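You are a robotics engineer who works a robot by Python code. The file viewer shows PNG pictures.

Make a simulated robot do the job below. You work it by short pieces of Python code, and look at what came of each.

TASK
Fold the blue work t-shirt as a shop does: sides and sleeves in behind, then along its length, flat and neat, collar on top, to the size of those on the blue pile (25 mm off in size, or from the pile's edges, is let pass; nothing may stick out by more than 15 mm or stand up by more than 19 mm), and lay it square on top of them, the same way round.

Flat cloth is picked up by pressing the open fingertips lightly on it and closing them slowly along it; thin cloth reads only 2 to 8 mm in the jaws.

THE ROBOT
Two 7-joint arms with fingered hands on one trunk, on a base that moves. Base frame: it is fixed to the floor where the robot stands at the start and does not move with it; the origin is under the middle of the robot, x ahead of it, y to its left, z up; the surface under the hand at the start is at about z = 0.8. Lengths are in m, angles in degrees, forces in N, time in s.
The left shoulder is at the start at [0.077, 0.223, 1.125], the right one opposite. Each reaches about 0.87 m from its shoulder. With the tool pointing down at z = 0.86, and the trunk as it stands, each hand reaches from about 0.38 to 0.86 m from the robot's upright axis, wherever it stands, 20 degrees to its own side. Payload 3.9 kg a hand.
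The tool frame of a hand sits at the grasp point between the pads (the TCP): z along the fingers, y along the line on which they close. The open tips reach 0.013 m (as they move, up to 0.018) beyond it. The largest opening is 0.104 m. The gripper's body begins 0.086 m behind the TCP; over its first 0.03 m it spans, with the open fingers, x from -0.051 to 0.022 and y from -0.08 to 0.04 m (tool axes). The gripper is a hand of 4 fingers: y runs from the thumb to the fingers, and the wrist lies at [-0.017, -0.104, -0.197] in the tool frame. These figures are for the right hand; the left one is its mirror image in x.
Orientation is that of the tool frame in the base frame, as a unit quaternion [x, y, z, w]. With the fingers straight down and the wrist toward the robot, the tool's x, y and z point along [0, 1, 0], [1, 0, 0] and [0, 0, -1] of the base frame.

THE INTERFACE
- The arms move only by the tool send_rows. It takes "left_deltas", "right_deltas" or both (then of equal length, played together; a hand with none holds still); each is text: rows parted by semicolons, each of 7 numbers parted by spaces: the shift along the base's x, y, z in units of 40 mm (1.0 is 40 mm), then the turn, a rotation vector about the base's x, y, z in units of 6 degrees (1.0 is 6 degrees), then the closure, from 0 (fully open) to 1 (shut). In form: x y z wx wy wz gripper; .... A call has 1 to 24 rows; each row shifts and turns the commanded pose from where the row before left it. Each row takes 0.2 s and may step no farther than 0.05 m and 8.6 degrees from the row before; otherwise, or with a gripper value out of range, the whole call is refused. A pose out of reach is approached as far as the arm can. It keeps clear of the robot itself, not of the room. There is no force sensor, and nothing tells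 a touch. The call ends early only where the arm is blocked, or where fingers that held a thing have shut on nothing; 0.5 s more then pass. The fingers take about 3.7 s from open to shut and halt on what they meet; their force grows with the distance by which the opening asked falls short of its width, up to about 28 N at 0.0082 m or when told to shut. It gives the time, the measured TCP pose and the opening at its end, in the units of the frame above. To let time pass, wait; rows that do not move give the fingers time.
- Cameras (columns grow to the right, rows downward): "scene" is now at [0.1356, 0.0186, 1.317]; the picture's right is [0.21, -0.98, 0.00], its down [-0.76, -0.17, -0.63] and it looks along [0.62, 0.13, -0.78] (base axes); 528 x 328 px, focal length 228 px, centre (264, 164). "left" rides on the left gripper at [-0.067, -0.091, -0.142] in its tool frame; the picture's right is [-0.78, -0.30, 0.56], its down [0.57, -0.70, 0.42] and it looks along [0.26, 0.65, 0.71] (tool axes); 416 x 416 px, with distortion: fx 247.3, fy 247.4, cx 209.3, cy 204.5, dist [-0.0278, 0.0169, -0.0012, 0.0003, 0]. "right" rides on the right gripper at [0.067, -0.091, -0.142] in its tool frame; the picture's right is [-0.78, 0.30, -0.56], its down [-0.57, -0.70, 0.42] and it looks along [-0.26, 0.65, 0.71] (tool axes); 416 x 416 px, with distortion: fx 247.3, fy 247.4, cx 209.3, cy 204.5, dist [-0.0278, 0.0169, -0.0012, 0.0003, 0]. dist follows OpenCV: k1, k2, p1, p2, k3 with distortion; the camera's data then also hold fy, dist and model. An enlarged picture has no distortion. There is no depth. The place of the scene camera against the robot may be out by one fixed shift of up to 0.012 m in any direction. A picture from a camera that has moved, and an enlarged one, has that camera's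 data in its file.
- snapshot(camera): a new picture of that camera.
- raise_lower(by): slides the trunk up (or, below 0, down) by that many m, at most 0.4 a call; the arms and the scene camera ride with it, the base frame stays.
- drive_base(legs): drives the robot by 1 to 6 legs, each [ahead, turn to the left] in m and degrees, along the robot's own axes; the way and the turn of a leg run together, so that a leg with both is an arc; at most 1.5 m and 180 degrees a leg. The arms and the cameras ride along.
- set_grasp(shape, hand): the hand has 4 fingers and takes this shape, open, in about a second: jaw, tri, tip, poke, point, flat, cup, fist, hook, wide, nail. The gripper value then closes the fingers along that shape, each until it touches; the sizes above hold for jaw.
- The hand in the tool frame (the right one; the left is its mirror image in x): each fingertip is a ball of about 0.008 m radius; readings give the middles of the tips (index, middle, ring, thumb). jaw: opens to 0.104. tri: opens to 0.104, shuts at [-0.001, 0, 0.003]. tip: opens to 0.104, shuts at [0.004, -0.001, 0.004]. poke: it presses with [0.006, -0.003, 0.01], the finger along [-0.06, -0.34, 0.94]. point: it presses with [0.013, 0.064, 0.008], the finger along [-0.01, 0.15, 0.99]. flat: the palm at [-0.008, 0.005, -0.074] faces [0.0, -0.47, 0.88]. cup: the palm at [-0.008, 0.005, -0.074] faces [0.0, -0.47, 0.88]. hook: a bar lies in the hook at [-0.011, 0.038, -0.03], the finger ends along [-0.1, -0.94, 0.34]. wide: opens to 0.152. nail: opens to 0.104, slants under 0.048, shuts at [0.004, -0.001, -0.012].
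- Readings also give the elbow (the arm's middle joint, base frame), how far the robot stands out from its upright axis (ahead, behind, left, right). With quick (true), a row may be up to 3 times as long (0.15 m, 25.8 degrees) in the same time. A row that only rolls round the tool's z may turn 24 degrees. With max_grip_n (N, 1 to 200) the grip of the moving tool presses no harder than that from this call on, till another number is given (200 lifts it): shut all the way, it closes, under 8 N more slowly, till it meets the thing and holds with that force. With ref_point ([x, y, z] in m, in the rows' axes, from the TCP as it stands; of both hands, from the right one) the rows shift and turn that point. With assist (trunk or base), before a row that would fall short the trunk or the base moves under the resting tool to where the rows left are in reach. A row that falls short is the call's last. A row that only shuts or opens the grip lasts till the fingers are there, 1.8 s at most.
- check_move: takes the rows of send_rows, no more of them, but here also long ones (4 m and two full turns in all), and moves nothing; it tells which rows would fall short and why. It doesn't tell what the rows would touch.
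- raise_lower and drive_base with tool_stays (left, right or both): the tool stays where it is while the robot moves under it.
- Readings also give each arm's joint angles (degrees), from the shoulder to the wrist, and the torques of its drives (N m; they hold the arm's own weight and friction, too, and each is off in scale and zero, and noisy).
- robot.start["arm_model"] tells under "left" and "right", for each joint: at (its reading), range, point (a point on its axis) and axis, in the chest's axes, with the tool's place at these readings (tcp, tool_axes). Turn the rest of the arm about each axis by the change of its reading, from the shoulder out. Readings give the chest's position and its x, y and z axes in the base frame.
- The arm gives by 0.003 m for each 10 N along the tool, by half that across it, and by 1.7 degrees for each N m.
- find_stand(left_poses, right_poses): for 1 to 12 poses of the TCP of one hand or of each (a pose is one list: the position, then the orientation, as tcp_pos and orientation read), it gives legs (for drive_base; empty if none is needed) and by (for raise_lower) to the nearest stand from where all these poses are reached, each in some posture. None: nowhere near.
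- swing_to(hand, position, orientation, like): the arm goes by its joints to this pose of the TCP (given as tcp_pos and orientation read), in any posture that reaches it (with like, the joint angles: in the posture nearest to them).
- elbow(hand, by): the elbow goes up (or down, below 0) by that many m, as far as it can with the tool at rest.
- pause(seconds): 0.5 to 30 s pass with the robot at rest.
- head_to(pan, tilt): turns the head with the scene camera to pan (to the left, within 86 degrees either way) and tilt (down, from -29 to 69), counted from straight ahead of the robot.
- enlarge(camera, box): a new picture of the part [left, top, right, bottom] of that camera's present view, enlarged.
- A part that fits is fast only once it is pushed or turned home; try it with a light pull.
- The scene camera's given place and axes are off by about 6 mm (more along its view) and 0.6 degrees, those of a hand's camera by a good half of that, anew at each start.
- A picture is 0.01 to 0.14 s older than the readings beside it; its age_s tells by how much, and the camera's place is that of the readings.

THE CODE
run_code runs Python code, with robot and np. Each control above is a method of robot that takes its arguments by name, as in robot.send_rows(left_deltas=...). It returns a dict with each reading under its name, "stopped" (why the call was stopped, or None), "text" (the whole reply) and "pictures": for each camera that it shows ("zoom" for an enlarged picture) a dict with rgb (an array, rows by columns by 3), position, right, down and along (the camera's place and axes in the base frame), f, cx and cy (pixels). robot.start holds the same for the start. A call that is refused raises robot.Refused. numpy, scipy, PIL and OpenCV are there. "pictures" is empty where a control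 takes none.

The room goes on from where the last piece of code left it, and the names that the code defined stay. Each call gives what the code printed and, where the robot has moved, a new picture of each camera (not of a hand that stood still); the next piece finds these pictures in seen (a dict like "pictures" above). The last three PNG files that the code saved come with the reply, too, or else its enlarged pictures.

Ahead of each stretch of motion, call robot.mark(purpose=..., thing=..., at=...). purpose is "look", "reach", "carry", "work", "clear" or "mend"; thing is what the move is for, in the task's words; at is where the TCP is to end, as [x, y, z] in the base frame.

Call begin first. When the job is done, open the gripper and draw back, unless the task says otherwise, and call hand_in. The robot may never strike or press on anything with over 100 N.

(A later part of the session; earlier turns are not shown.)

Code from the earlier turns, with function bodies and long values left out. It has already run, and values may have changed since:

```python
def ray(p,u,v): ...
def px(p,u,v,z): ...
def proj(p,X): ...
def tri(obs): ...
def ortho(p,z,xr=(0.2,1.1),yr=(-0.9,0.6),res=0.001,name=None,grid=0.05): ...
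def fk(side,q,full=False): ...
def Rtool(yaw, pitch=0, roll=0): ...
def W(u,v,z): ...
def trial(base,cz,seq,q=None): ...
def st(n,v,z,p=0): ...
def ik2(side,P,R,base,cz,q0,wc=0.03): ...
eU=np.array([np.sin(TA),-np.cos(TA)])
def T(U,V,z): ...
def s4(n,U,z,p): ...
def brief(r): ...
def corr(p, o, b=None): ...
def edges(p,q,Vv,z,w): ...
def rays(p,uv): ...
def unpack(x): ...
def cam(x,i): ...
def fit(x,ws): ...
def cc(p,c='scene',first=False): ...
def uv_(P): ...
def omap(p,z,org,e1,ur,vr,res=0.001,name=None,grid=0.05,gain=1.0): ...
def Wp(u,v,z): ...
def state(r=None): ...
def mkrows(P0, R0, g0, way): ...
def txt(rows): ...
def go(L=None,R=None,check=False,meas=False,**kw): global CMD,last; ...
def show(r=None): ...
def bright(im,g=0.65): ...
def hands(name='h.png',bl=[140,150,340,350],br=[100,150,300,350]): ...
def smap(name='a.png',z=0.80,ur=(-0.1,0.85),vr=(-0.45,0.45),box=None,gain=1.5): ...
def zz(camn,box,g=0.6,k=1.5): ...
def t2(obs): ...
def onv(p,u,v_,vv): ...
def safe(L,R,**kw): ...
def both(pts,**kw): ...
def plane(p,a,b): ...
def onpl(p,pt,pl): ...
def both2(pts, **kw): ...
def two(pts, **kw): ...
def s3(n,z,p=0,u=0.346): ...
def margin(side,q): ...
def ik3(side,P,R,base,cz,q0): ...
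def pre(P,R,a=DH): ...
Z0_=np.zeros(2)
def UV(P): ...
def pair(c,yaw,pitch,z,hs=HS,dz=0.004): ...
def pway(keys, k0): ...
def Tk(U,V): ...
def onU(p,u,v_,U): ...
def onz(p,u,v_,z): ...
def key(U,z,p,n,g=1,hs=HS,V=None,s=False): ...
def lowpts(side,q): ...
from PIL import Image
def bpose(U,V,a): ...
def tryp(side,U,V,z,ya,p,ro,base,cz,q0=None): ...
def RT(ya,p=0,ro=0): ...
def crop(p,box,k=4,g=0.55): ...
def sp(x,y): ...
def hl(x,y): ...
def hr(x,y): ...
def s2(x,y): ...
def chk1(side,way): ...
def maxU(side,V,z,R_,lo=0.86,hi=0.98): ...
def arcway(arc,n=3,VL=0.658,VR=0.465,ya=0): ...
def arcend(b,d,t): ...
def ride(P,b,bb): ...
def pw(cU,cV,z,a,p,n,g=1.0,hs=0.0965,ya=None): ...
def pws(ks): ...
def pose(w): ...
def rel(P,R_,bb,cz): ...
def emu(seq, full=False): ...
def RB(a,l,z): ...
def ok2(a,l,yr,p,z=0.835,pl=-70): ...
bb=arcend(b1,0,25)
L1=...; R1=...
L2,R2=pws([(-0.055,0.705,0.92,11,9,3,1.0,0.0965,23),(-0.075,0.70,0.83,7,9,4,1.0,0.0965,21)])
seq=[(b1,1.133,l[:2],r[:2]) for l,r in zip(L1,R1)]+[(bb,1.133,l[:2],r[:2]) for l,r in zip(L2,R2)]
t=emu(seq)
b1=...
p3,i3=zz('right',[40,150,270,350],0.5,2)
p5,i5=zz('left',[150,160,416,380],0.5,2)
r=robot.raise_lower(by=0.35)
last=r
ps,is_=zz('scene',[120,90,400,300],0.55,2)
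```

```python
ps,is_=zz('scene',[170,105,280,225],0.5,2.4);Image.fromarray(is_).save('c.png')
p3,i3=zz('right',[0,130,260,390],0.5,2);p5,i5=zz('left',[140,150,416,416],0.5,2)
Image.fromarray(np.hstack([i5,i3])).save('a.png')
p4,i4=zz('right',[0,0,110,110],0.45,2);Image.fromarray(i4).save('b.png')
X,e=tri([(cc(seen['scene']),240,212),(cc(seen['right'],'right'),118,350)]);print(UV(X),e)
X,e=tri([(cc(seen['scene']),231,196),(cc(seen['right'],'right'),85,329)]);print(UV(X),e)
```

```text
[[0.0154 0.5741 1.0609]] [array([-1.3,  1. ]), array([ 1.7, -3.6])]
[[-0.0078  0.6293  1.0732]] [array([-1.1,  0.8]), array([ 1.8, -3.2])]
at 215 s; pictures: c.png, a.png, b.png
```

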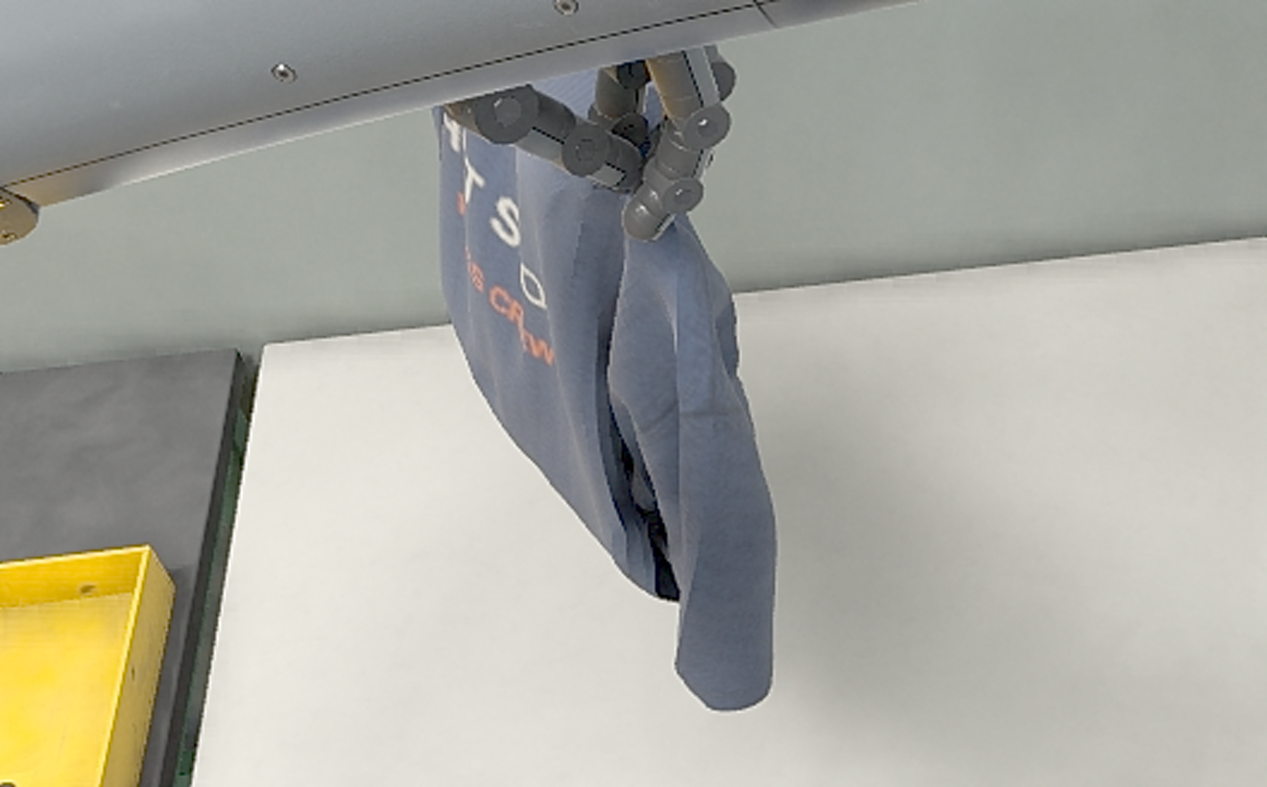

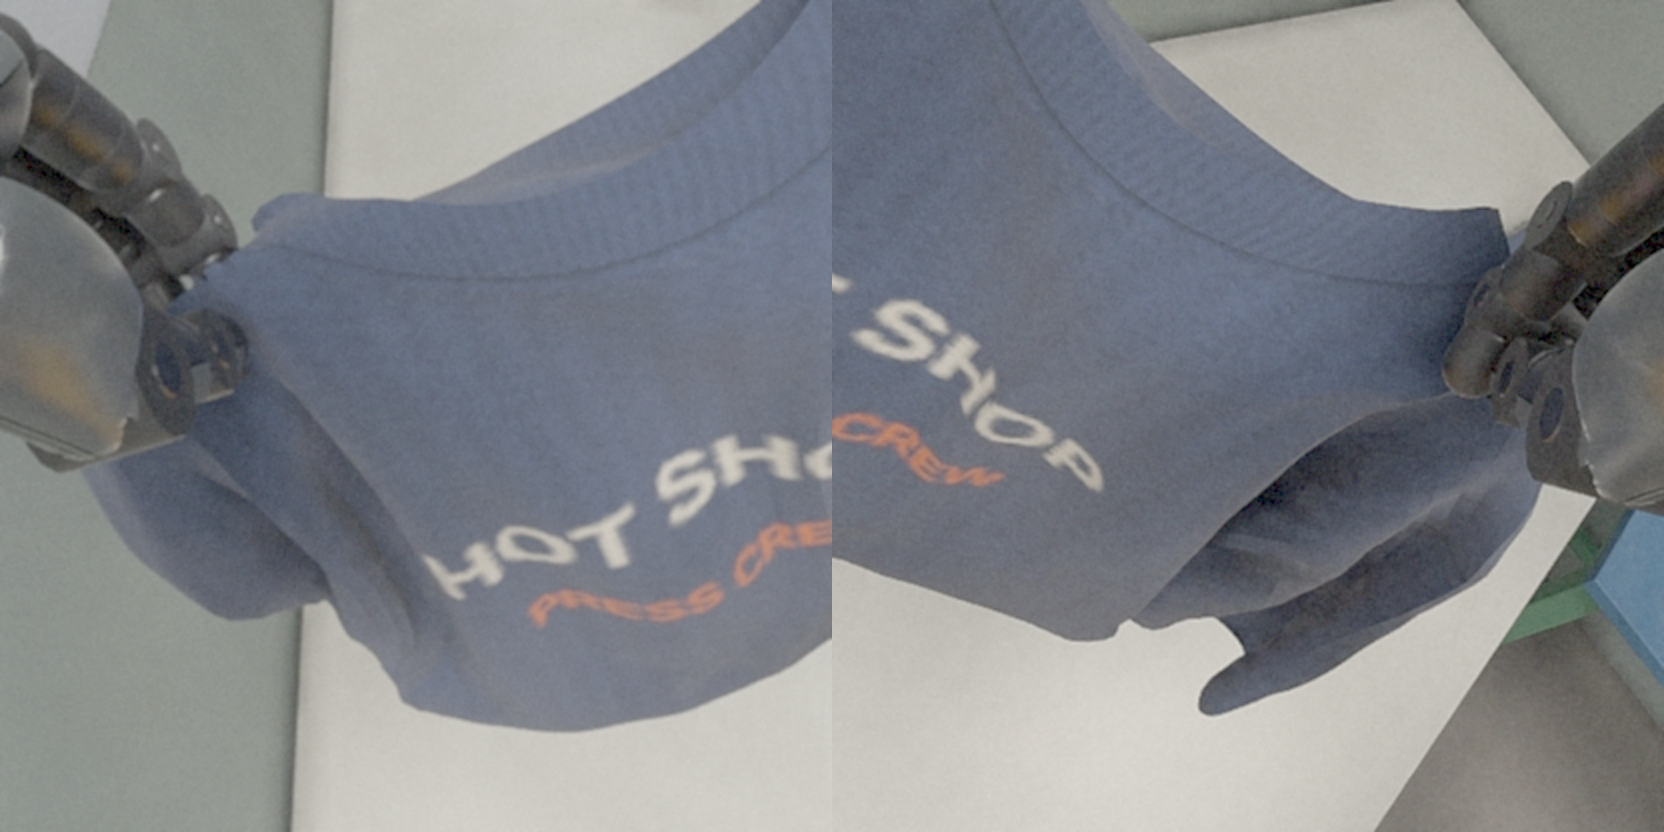

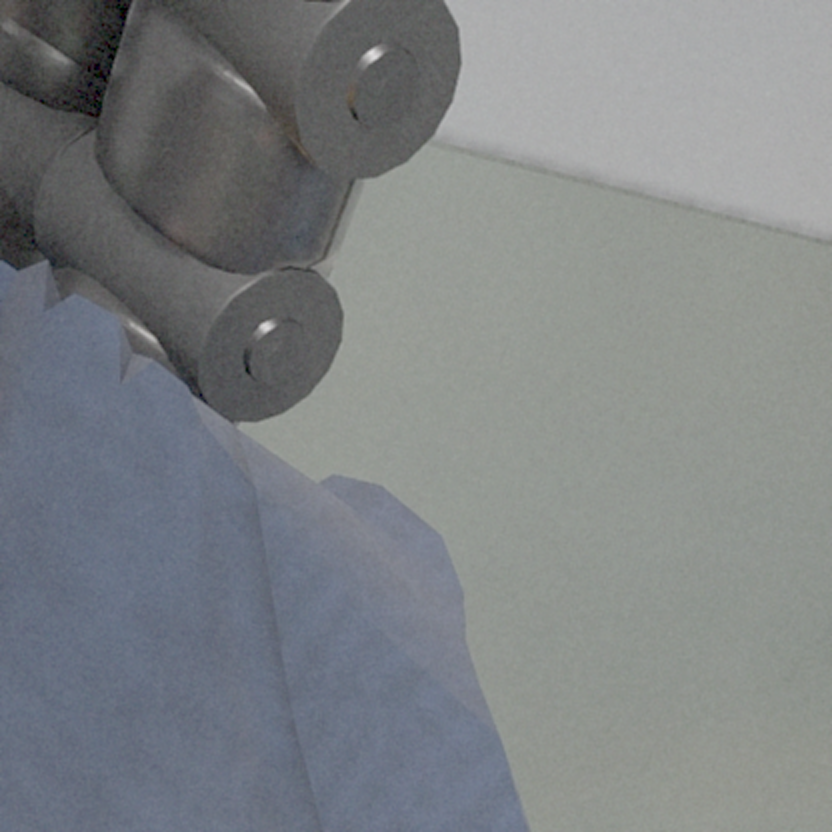

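```python
czs=1.145;dzs=last['chest position'][2]-czs
L1,R1=pws([(0.06,0.70,1.38,11,9,3,1.0,0.0965,22),(0.145,0.695,1.065+dzs,8,9,4,1.0,0.0965,22)])
L2,R2=pws([(0.085,0.70,1.025,8,9,3,1.0,0.0965,22),(-0.01,0.70,0.93,8,9,4,1.0,0.0965,22),(-0.065,0.70,0.86,7,9,3,1.0,0.0965,22),(-0.085,0.70,0.832,7,9,2,1.0,0.0965,22)])
seq=[(b1,czs+dzs,l[:2],r[:2]) for l,r in zip(L1,R1)]+[(b1,czs,l[:2],r[:2]) for l,r in zip(L2,R2)]
print(emu(seq,True))
```

```text
right hand would fall short: row 6 (row 6: the arm would meet the robot's body; short by 0.03 m and 0.0 degrees; no clear posture reaches the last pose from here; it does with the tool turned by [12.0, 9.0, 0.0] degrees about the base axes; with assist the robot looks for a place from which the rows are in reach)
at 215 s; pictures: scene
```

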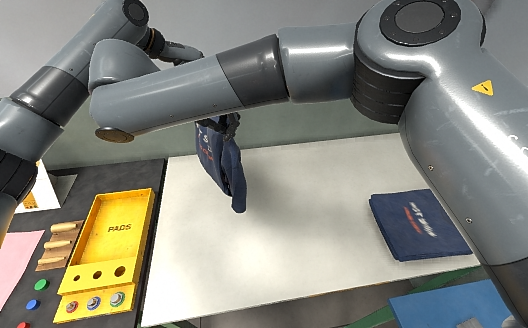

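```python
L2,R2=pws([(0.085,0.70,1.025,8,9,3,1.0,0.0965,23),(-0.005,0.70,0.935,8,8,4,1.0,0.0965,26),(-0.055,0.70,0.868,7,7,3,1.0,0.0965,29),(-0.075,0.70,0.835,7,6,2,1.0,0.0965,30)])
seq=[(b1,czs+dzs,l[:2],r[:2]) for l,r in zip(L1,R1)]+[(b1,czs,l[:2],r[:2]) for l,r in zip(L2,R2)]
t=emu(seq,True);print(t)
if t.startswith('every'):
    robot.mark(purpose='mend',thing='blue work t-shirt (lay it face down on the table)',at=list(L2[-1][0]))
    r=safe(L1,R1)
    if r and not r['stopped']:
        r=robot.raise_lower(by=-dzs);last=r;print(r['stopped']);CMD=state();show()
        ps,is_=zz('scene',[180,60,400,240],0.55,2);Image.fromarray(is_).save('c.png')
```

```text
every row is in reach
left uv [0.4274 0.0736] z 1.4011 err [ 0.7 -0.2  1.1] [-0.  -0.2  0. ] w 0.0032 q [77.4, 30.5, -41.6, 65.2, 82.4, -67.5, -16.5] tq [20.36, 5.56, 8.06, 4.15, -0.55, 1.1, 0.08]
   tips [[-0.0081, 0.0132, 0.0046], [0.011, 0.0134, 0.0055], [0.0299, 0.005, 0.0013], [0.0012, -0.0034, -0.0008]] tip z [1.3986 1.3978 1.4007 1.4014]
right uv [ 0.4317 -0.1198] z 1.4055 err [ 0.3 -0.5  1.5] [ 0.1  0.1 -0.1] w 0.0032 q [125.9, 41.8, -104.8, 110.3, 94.8, -99.7, 141.6] tq [15.09, 5.4, 8.05, -5.59, -1.11, -0.83, 0.1]
   tips [[0.007, 0.0044, 0.002], [-0.0101, 0.0133, 0.0039], [-0.0296, 0.003, -0.002], [-0.0026, 0.0073, -0.0032]] tip z [1.4042 1.4037 1.4079 1.4098]
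t 216.7 chest [0.0744, 0.0068, 1.483] [0.0697, 0.0045, 8.0]
None
left uv [0.4278 0.0729] z 1.0629 err [0. 0. 0.] [0. 0. 0.] w 0.0032 q [77.5, 30.7, -42.1, 65.4, 82.8, -67.1, -16.4] tq [20.28, 4.89, 7.58, 3.7, -0.54, 1.0, 0.08]
   tips [[-0.0081, 0.0132, 0.0046], [0.011, 0.0134, 0.0055], [0.0299, 0.005, 0.0013], [0.0012, -0.0034, -0.0008]] tip z [1.0604 1.0596 1.0625 1.0632]
right uv [ 0.4317 -0.12  ] z 1.0667 err [0. 0. 0.] [0. 0. 0.] w 0.0032 q [126.2, 41.5, -105.3, 110.3, 95.1, -99.2, 141.7] tq [14.99, 5.1, 7.66, -5.07, -1.14, -0.68, 0.15]
   tips [[0.007, 0.0044, 0.002], [-0.0101, 0.0133, 0.0039], [-0.0296, 0.003, -0.002], [-0.0026, 0.0073, -0.0032]] tip z [1.0654 1.0649 1.0691 1.071 ]
t 221.6 chest [0.074, 0.0062, 1.1452] [0.0697, 0.0045, 8.0]
at 222 s; pictures: scene, right, left, c.png
```

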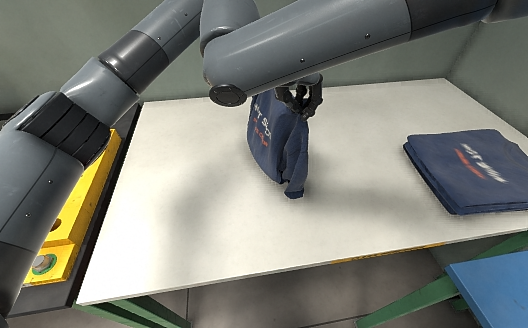

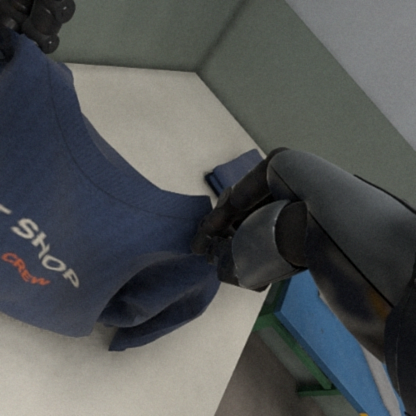

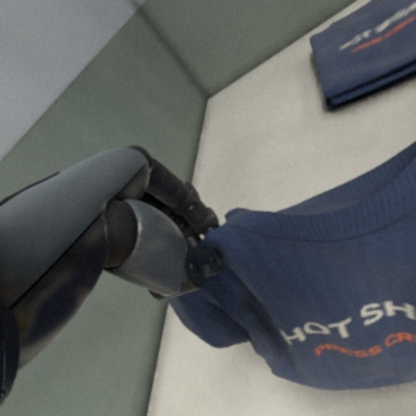

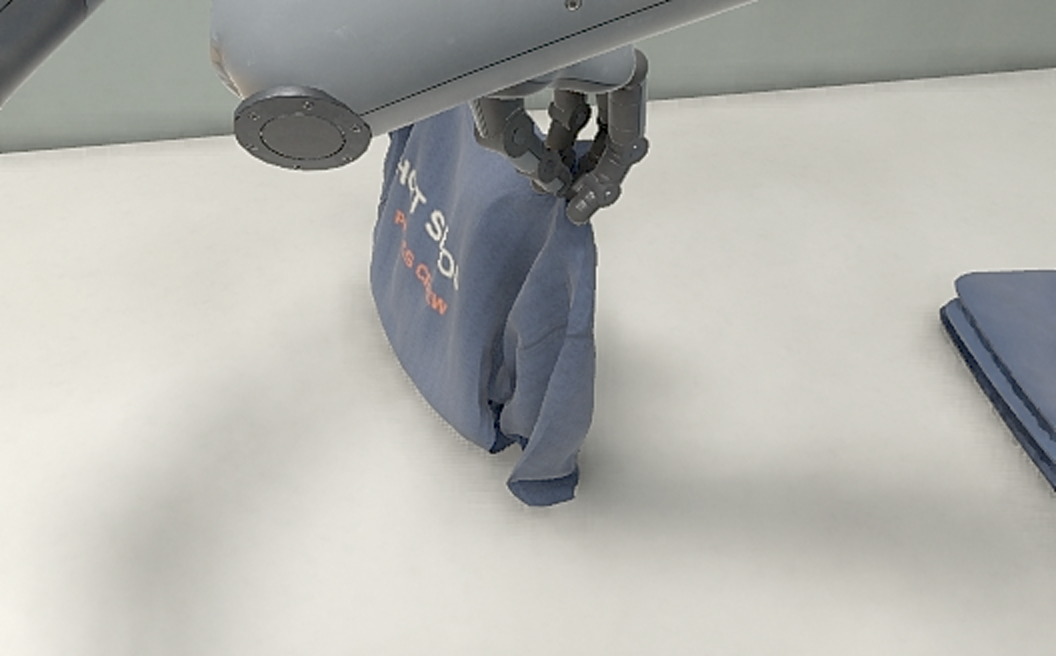

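```python
r=safe(L2,R2)
ps,is_=zz('scene',[150,90,370,250],0.55,2);Image.fromarray(is_).save('c.png')
```

```text
left uv [0.2103 0.1034] z 0.8318 err [-0.4  0.2  0.8] [ 0.1 -0.1 -0. ] w 0.0032 q [46.6, 47.7, -39.6, 75.2, 84.6, -54.5, -31.7] tq [16.24, 8.2, 7.43, 3.08, -0.63, 0.4, -0.09]
   tips [[-0.0081, 0.0132, 0.0046], [0.011, 0.0134, 0.0055], [0.0299, 0.005, 0.0013], [0.0011, -0.0031, 0.0018]] tip z [0.8286 0.8278 0.8311 0.8297]
right uv [ 0.2119 -0.0904] z 0.8353 err [-0.9 -0.7  0.3] [-0.2 -0.1  0.4] w 0.0032 q [100.2, -6.8, -103.5, 69.4, 79.7, -95.6, 147.1] tq [15.69, 6.57, 7.6, -3.07, -1.04, -0.61, 0.1]
   tips [[0.007, 0.0044, 0.002], [-0.0101, 0.0133, 0.0039], [-0.0298, 0.002, -0.001], [-0.0026, 0.0073, -0.0032]] tip z [0.8338 0.8329 0.8366 0.8393]
t 225.0 chest [0.0734, 0.0064, 1.1442] [0.0697, 0.0045, 8.0]
at 225 s; pictures: scene, right, left, c.png
```

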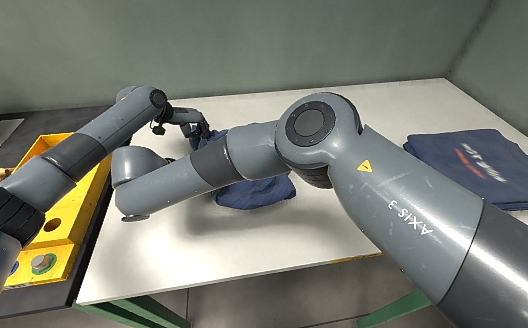

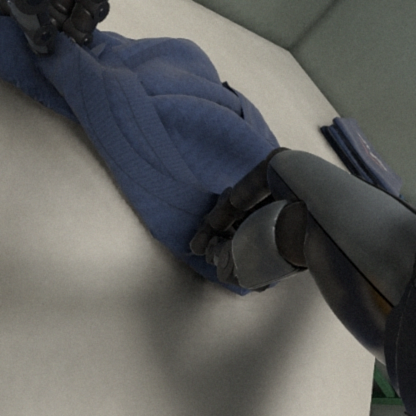

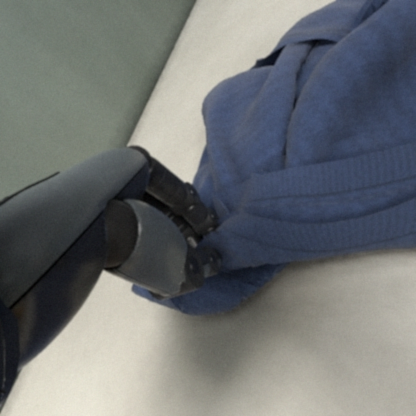

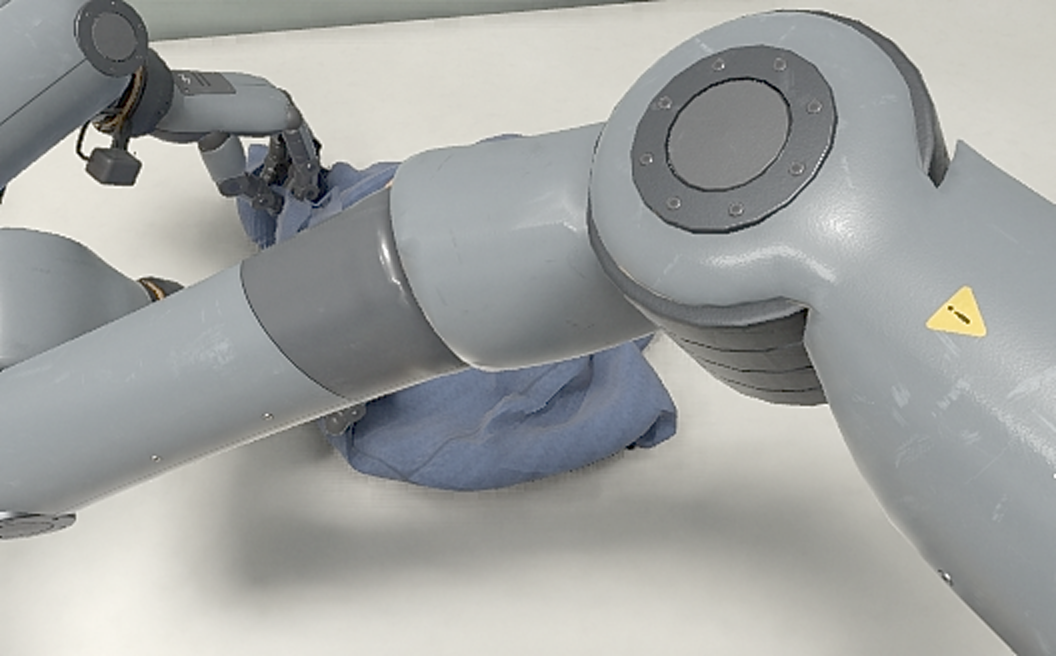

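```python
p3,i3=zz('right',[0,0,300,300],0.5,2);p5,i5=zz('left',[116,0,416,320],0.5,2)
Image.fromarray(np.hstack([i5,i3])).save('a.png')
```

```text
at 225 s; pictures: a.png
```

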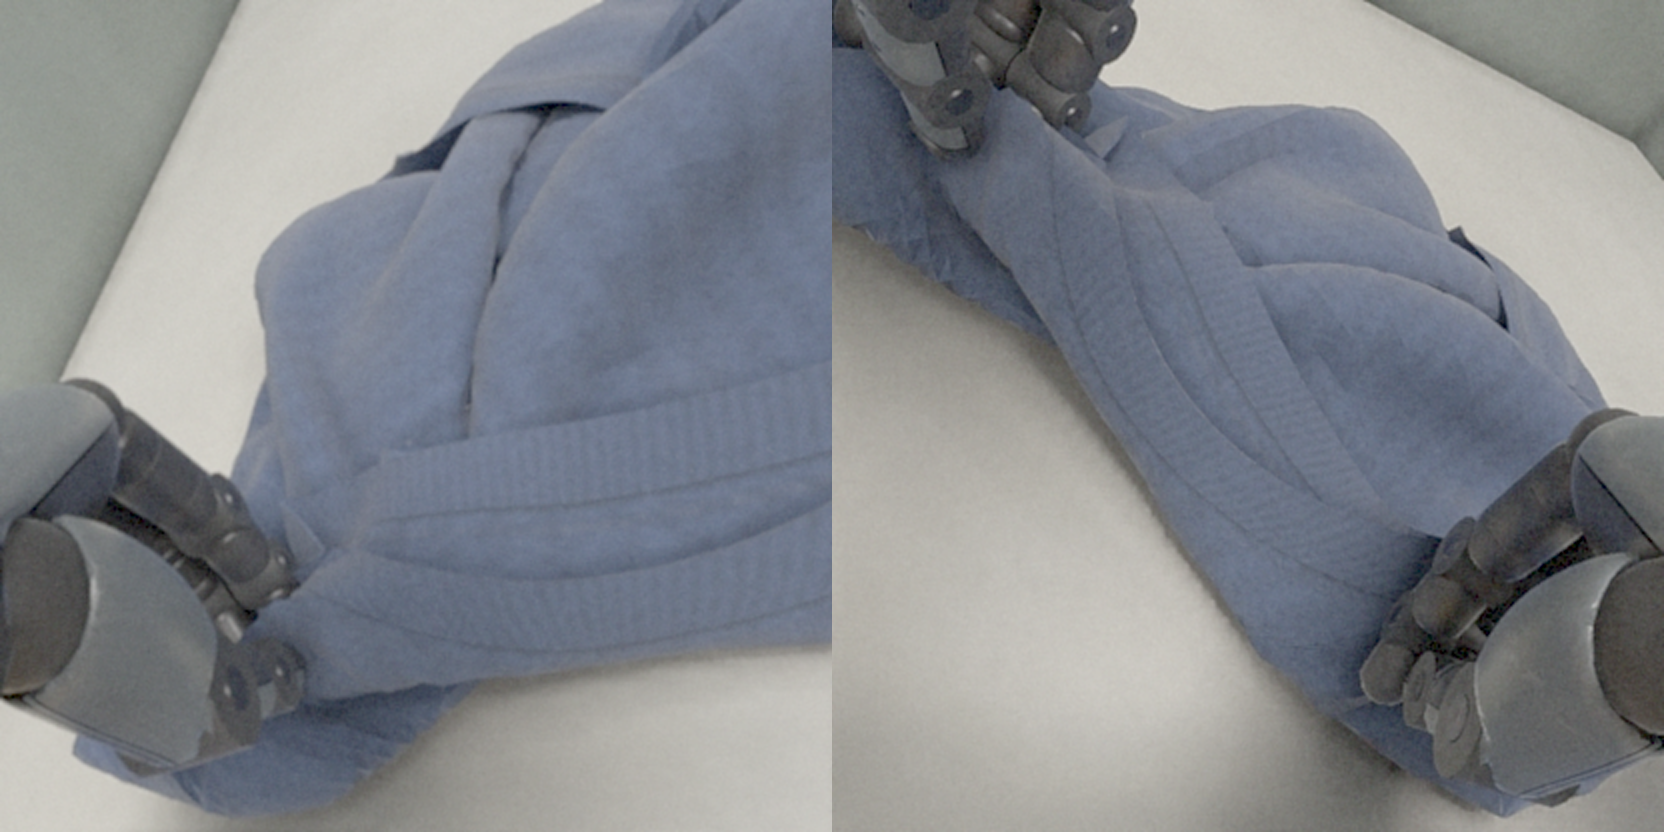

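```python
robot.mark(purpose='clear',thing='blue work t-shirt',at=list(T(-0.07,0.79,0.95)))
L,R=pws([(-0.08,0.697,0.835,7,4,3,0.8,0.0965,33),(-0.085,0.695,0.84,7,2,4,0.55,0.0965,36),(-0.08,0.695,0.89,7,0,3,0.45,0.0965,40),(-0.06,0.69,0.97,7,0,3,0.4,0.0965,45)])
r=safe(L,R)
if r:
    p3,i3=zz('right',[0,60,356,416],0.5,2);p5,i5=zz('left',[60,60,416,416],0.5,2)
    Image.fromarray(np.hstack([i5,i3])).save('a.png')
    ps,is_=zz('scene',[150,90,370,250],0.55,2);Image.fromarray(is_).save('c.png')
```

```text
left uv [0.2253 0.0922] z 0.966 err [ 0.4 -0.8  0. ] [0.  0.2 0. ] w 0.0624 q [59.9, 58.0, -47.4, 89.4, 77.9, -62.6, 3.7] tq [18.15, 6.46, 9.33, 2.37, -0.87, 0.77, 0.07]
   tips [[-0.0106, 0.0391, 0.0037], [0.0113, 0.0384, 0.0045], [0.0331, 0.0392, 0.0013], [0.0012, -0.0401, 0.0027]] tip z [0.9622 0.9614 0.9646 0.9634]
right uv [ 0.2263 -0.1017] z 0.9702 err [-0.3 -1.3  0.2] [ 0.2 -0.1  0.1] w 0.0612 q [104.5, 15.2, -87.2, 94.4, 75.8, -100.0, 134.7] tq [15.78, 6.22, 9.79, -2.95, -1.21, -0.56, 0.08]
   tips [[0.0103, 0.0391, 0.0038], [-0.0108, 0.0387, 0.0044], [-0.0324, 0.0392, -0.0003], [0.0003, -0.04, 0.0032]] tip z [0.9665 0.9658 0.9704 0.967 ]
t 229.0 chest [0.0738, 0.0066, 1.1448] [0.0697, 0.0045, 8.0]
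at 229 s; pictures: scene, right, left, a.png, c.png
```

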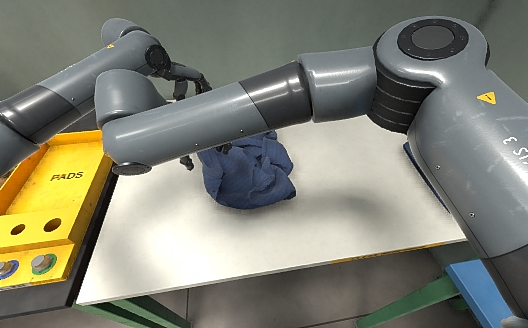

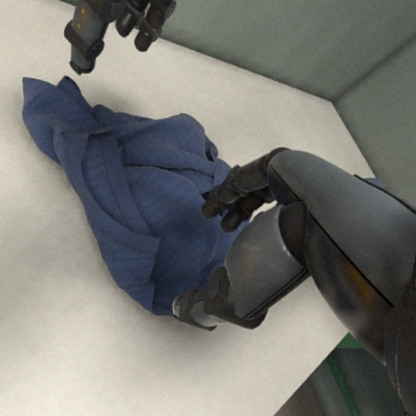

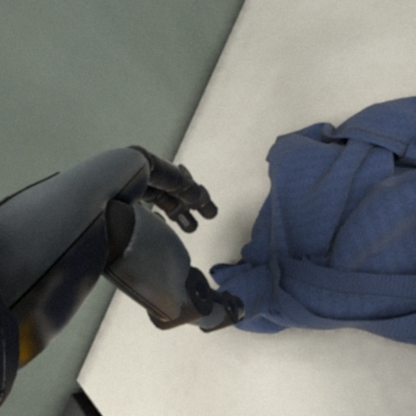

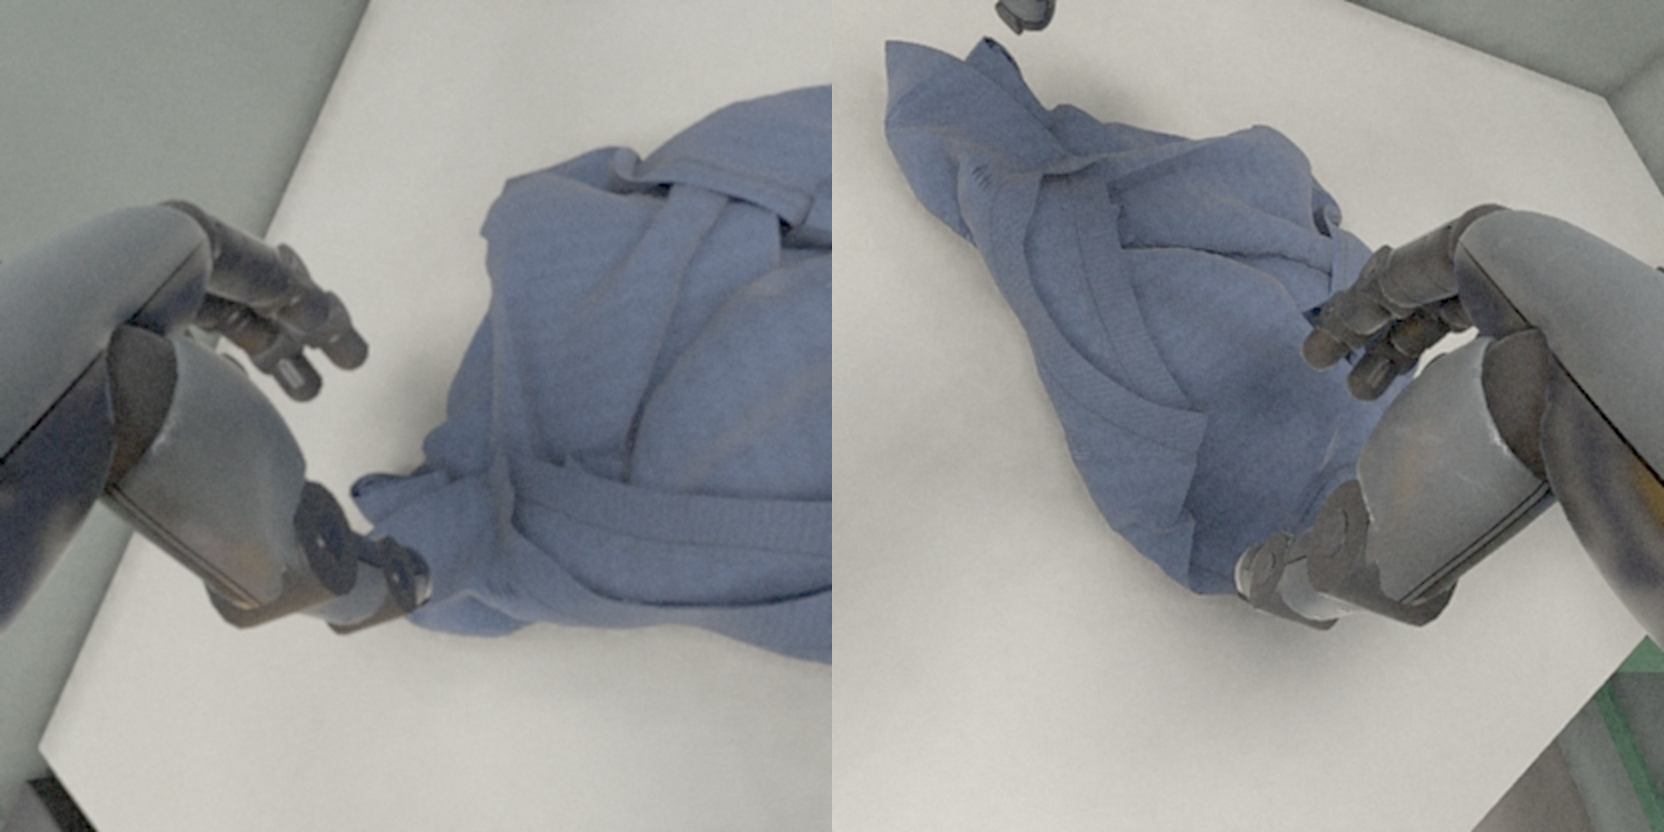

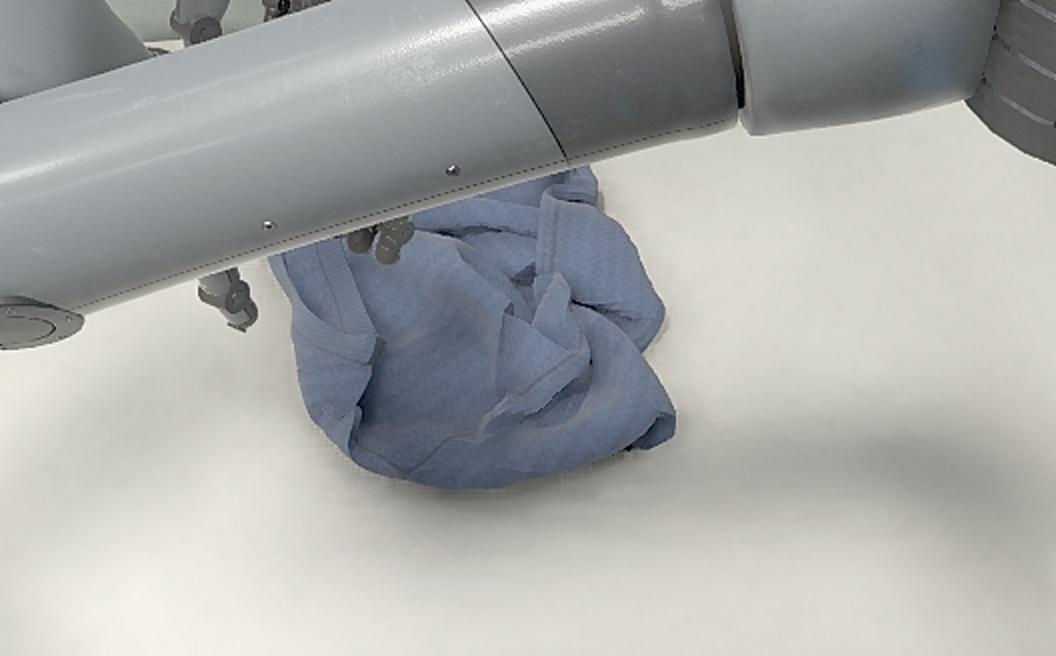

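```python
L=[(T(-0.12,0.70,1.0),RT(62,5),0.3,4),(T(-0.15,0.62,1.0),RT(75,5),0.28,3)]
R=[(T(0.10,0.60,1.0),RT(70,5),0.3,4),(T(0.27,0.62,1.0),RT(95,5),0.28,4)]
L[1]=(*L[1][:3],4)
r=safe(L,R)
if r:
    ps,is_=zz('scene',[185,115,305,215],0.5,2.6);Image.fromarray(is_).save('c.png')
    omap(cc(ps),0.815,Z0_,eU,(-0.22,0.25),(0.5,1.0),res=0.0005,name='b.png',gain=2.0)
```

```text
left uv [ 0.1279 -0.0632] z 0.9993 err [ 0.4 -0.5 -0.7] [-0.2  0.2  0. ] w 0.0756 q [31.0, 100.3, -31.2, 140.1, 60.1, -55.2, 61.4] tq [9.56, 7.31, 7.98, -1.24, -1.1, 0.36, 0.04]
   tips [[-0.0106, 0.0452, 0.005], [0.0107, 0.0451, 0.0046], [0.0328, 0.0459, 0.0008], [-0.0004, -0.0462, 0.0036]] tip z [0.9981 0.9984 1.0022 0.9919]
right uv [ 0.5454 -0.1128] z 1.0003 err [ 0.3 -1.1  0.3] [ 0.1 -0.   0.2] w 0.0752 q [94.7, 85.9, -96.8, 128.6, 59.1, -46.7, 65.4] tq [13.88, 2.68, 10.37, -2.51, -1.16, 0.28, 0.1]
   tips [[0.0112, 0.0457, 0.0038], [-0.0109, 0.0449, 0.004], [-0.0335, 0.0441, 0.0012], [0.0008, -0.0463, 0.0031]] tip z [1.0006 1.0003 1.0029 0.9931]
t 231.2 chest [0.0743, 0.0075, 1.1446] [0.0697, 0.0045, 8.0]
at 231 s; pictures: scene, right, left, c.png, b.png
```

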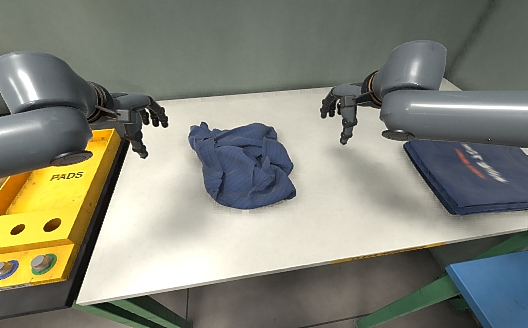

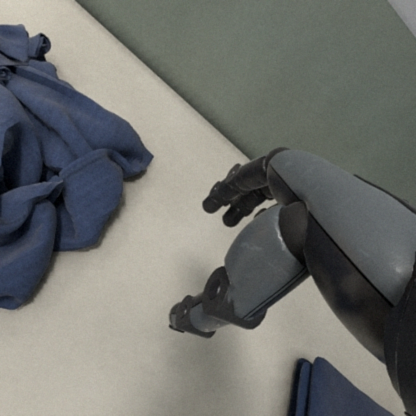

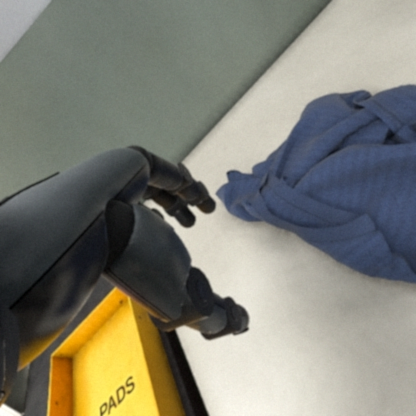

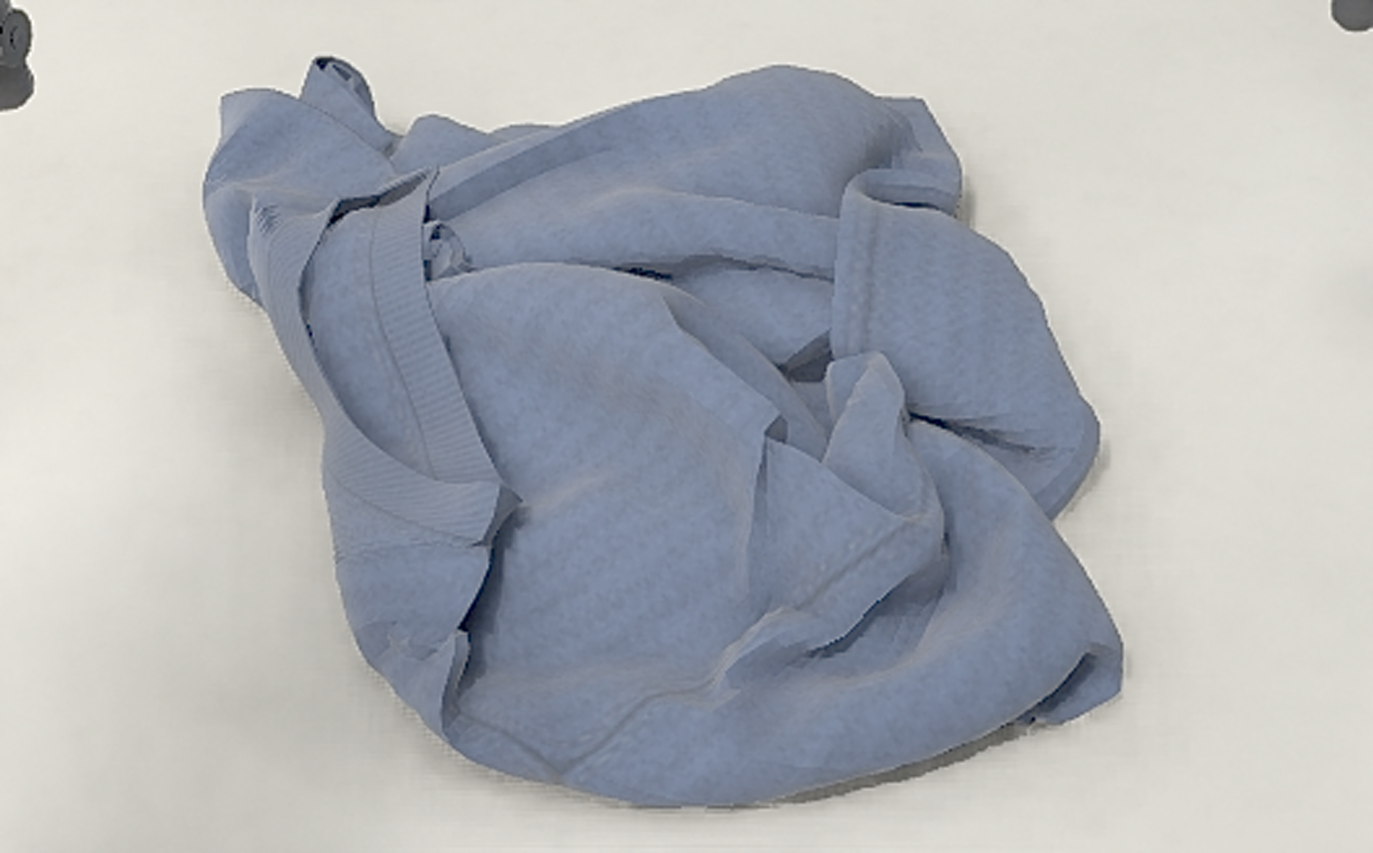

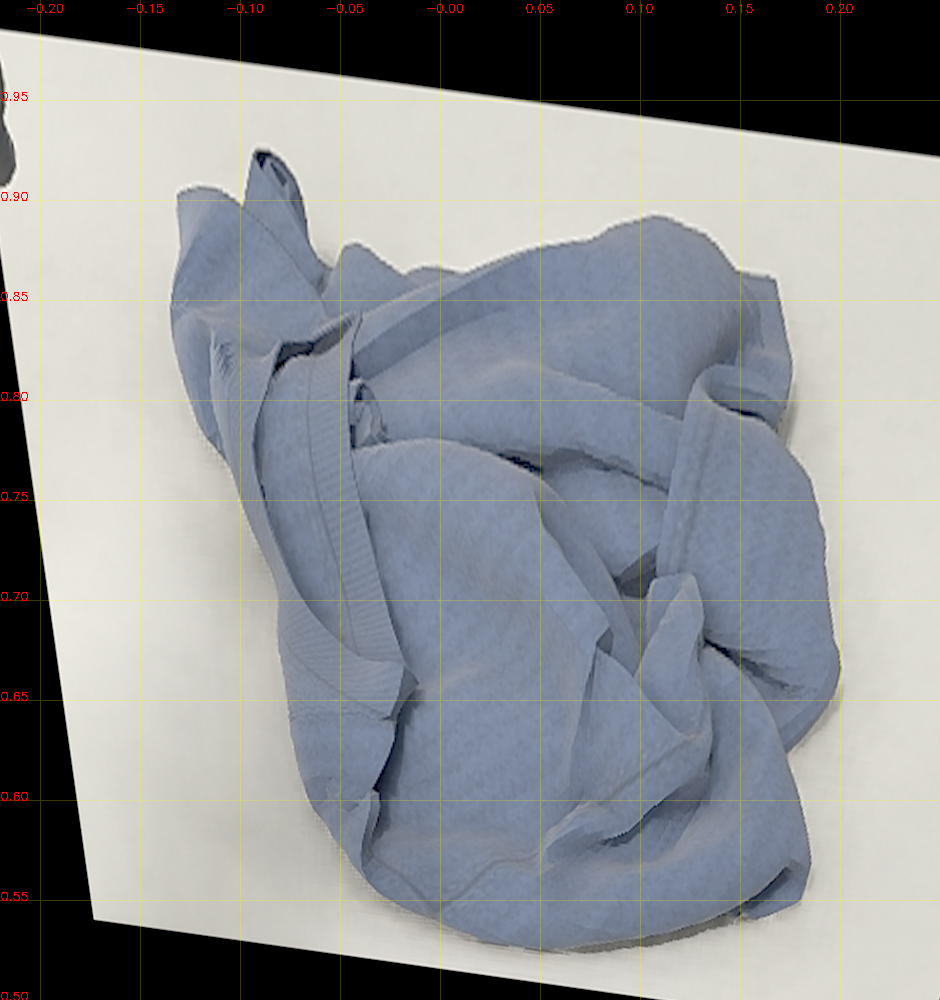

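```python
p3,i3=zz('right',[0,15,165,180],0.45,2);p4,i4=zz('right',[0,140,175,315],0.45,2)
Image.fromarray(np.hstack([i3,i4])).save('a.png')
p5,i5=zz('left',[210,130,340,260],0.45,2);p6,i6=zz('left',[286,75,416,205],0.45,2)
Image.fromarray(np.hstack([i5,i6])).save('b.png')
p7,i7=zz('scene',[225,130,300,185],0.45,2.6);Image.fromarray(i7).save('c.png')
```

```text
at 231 s; pictures: a.png, b.png, c.png
```

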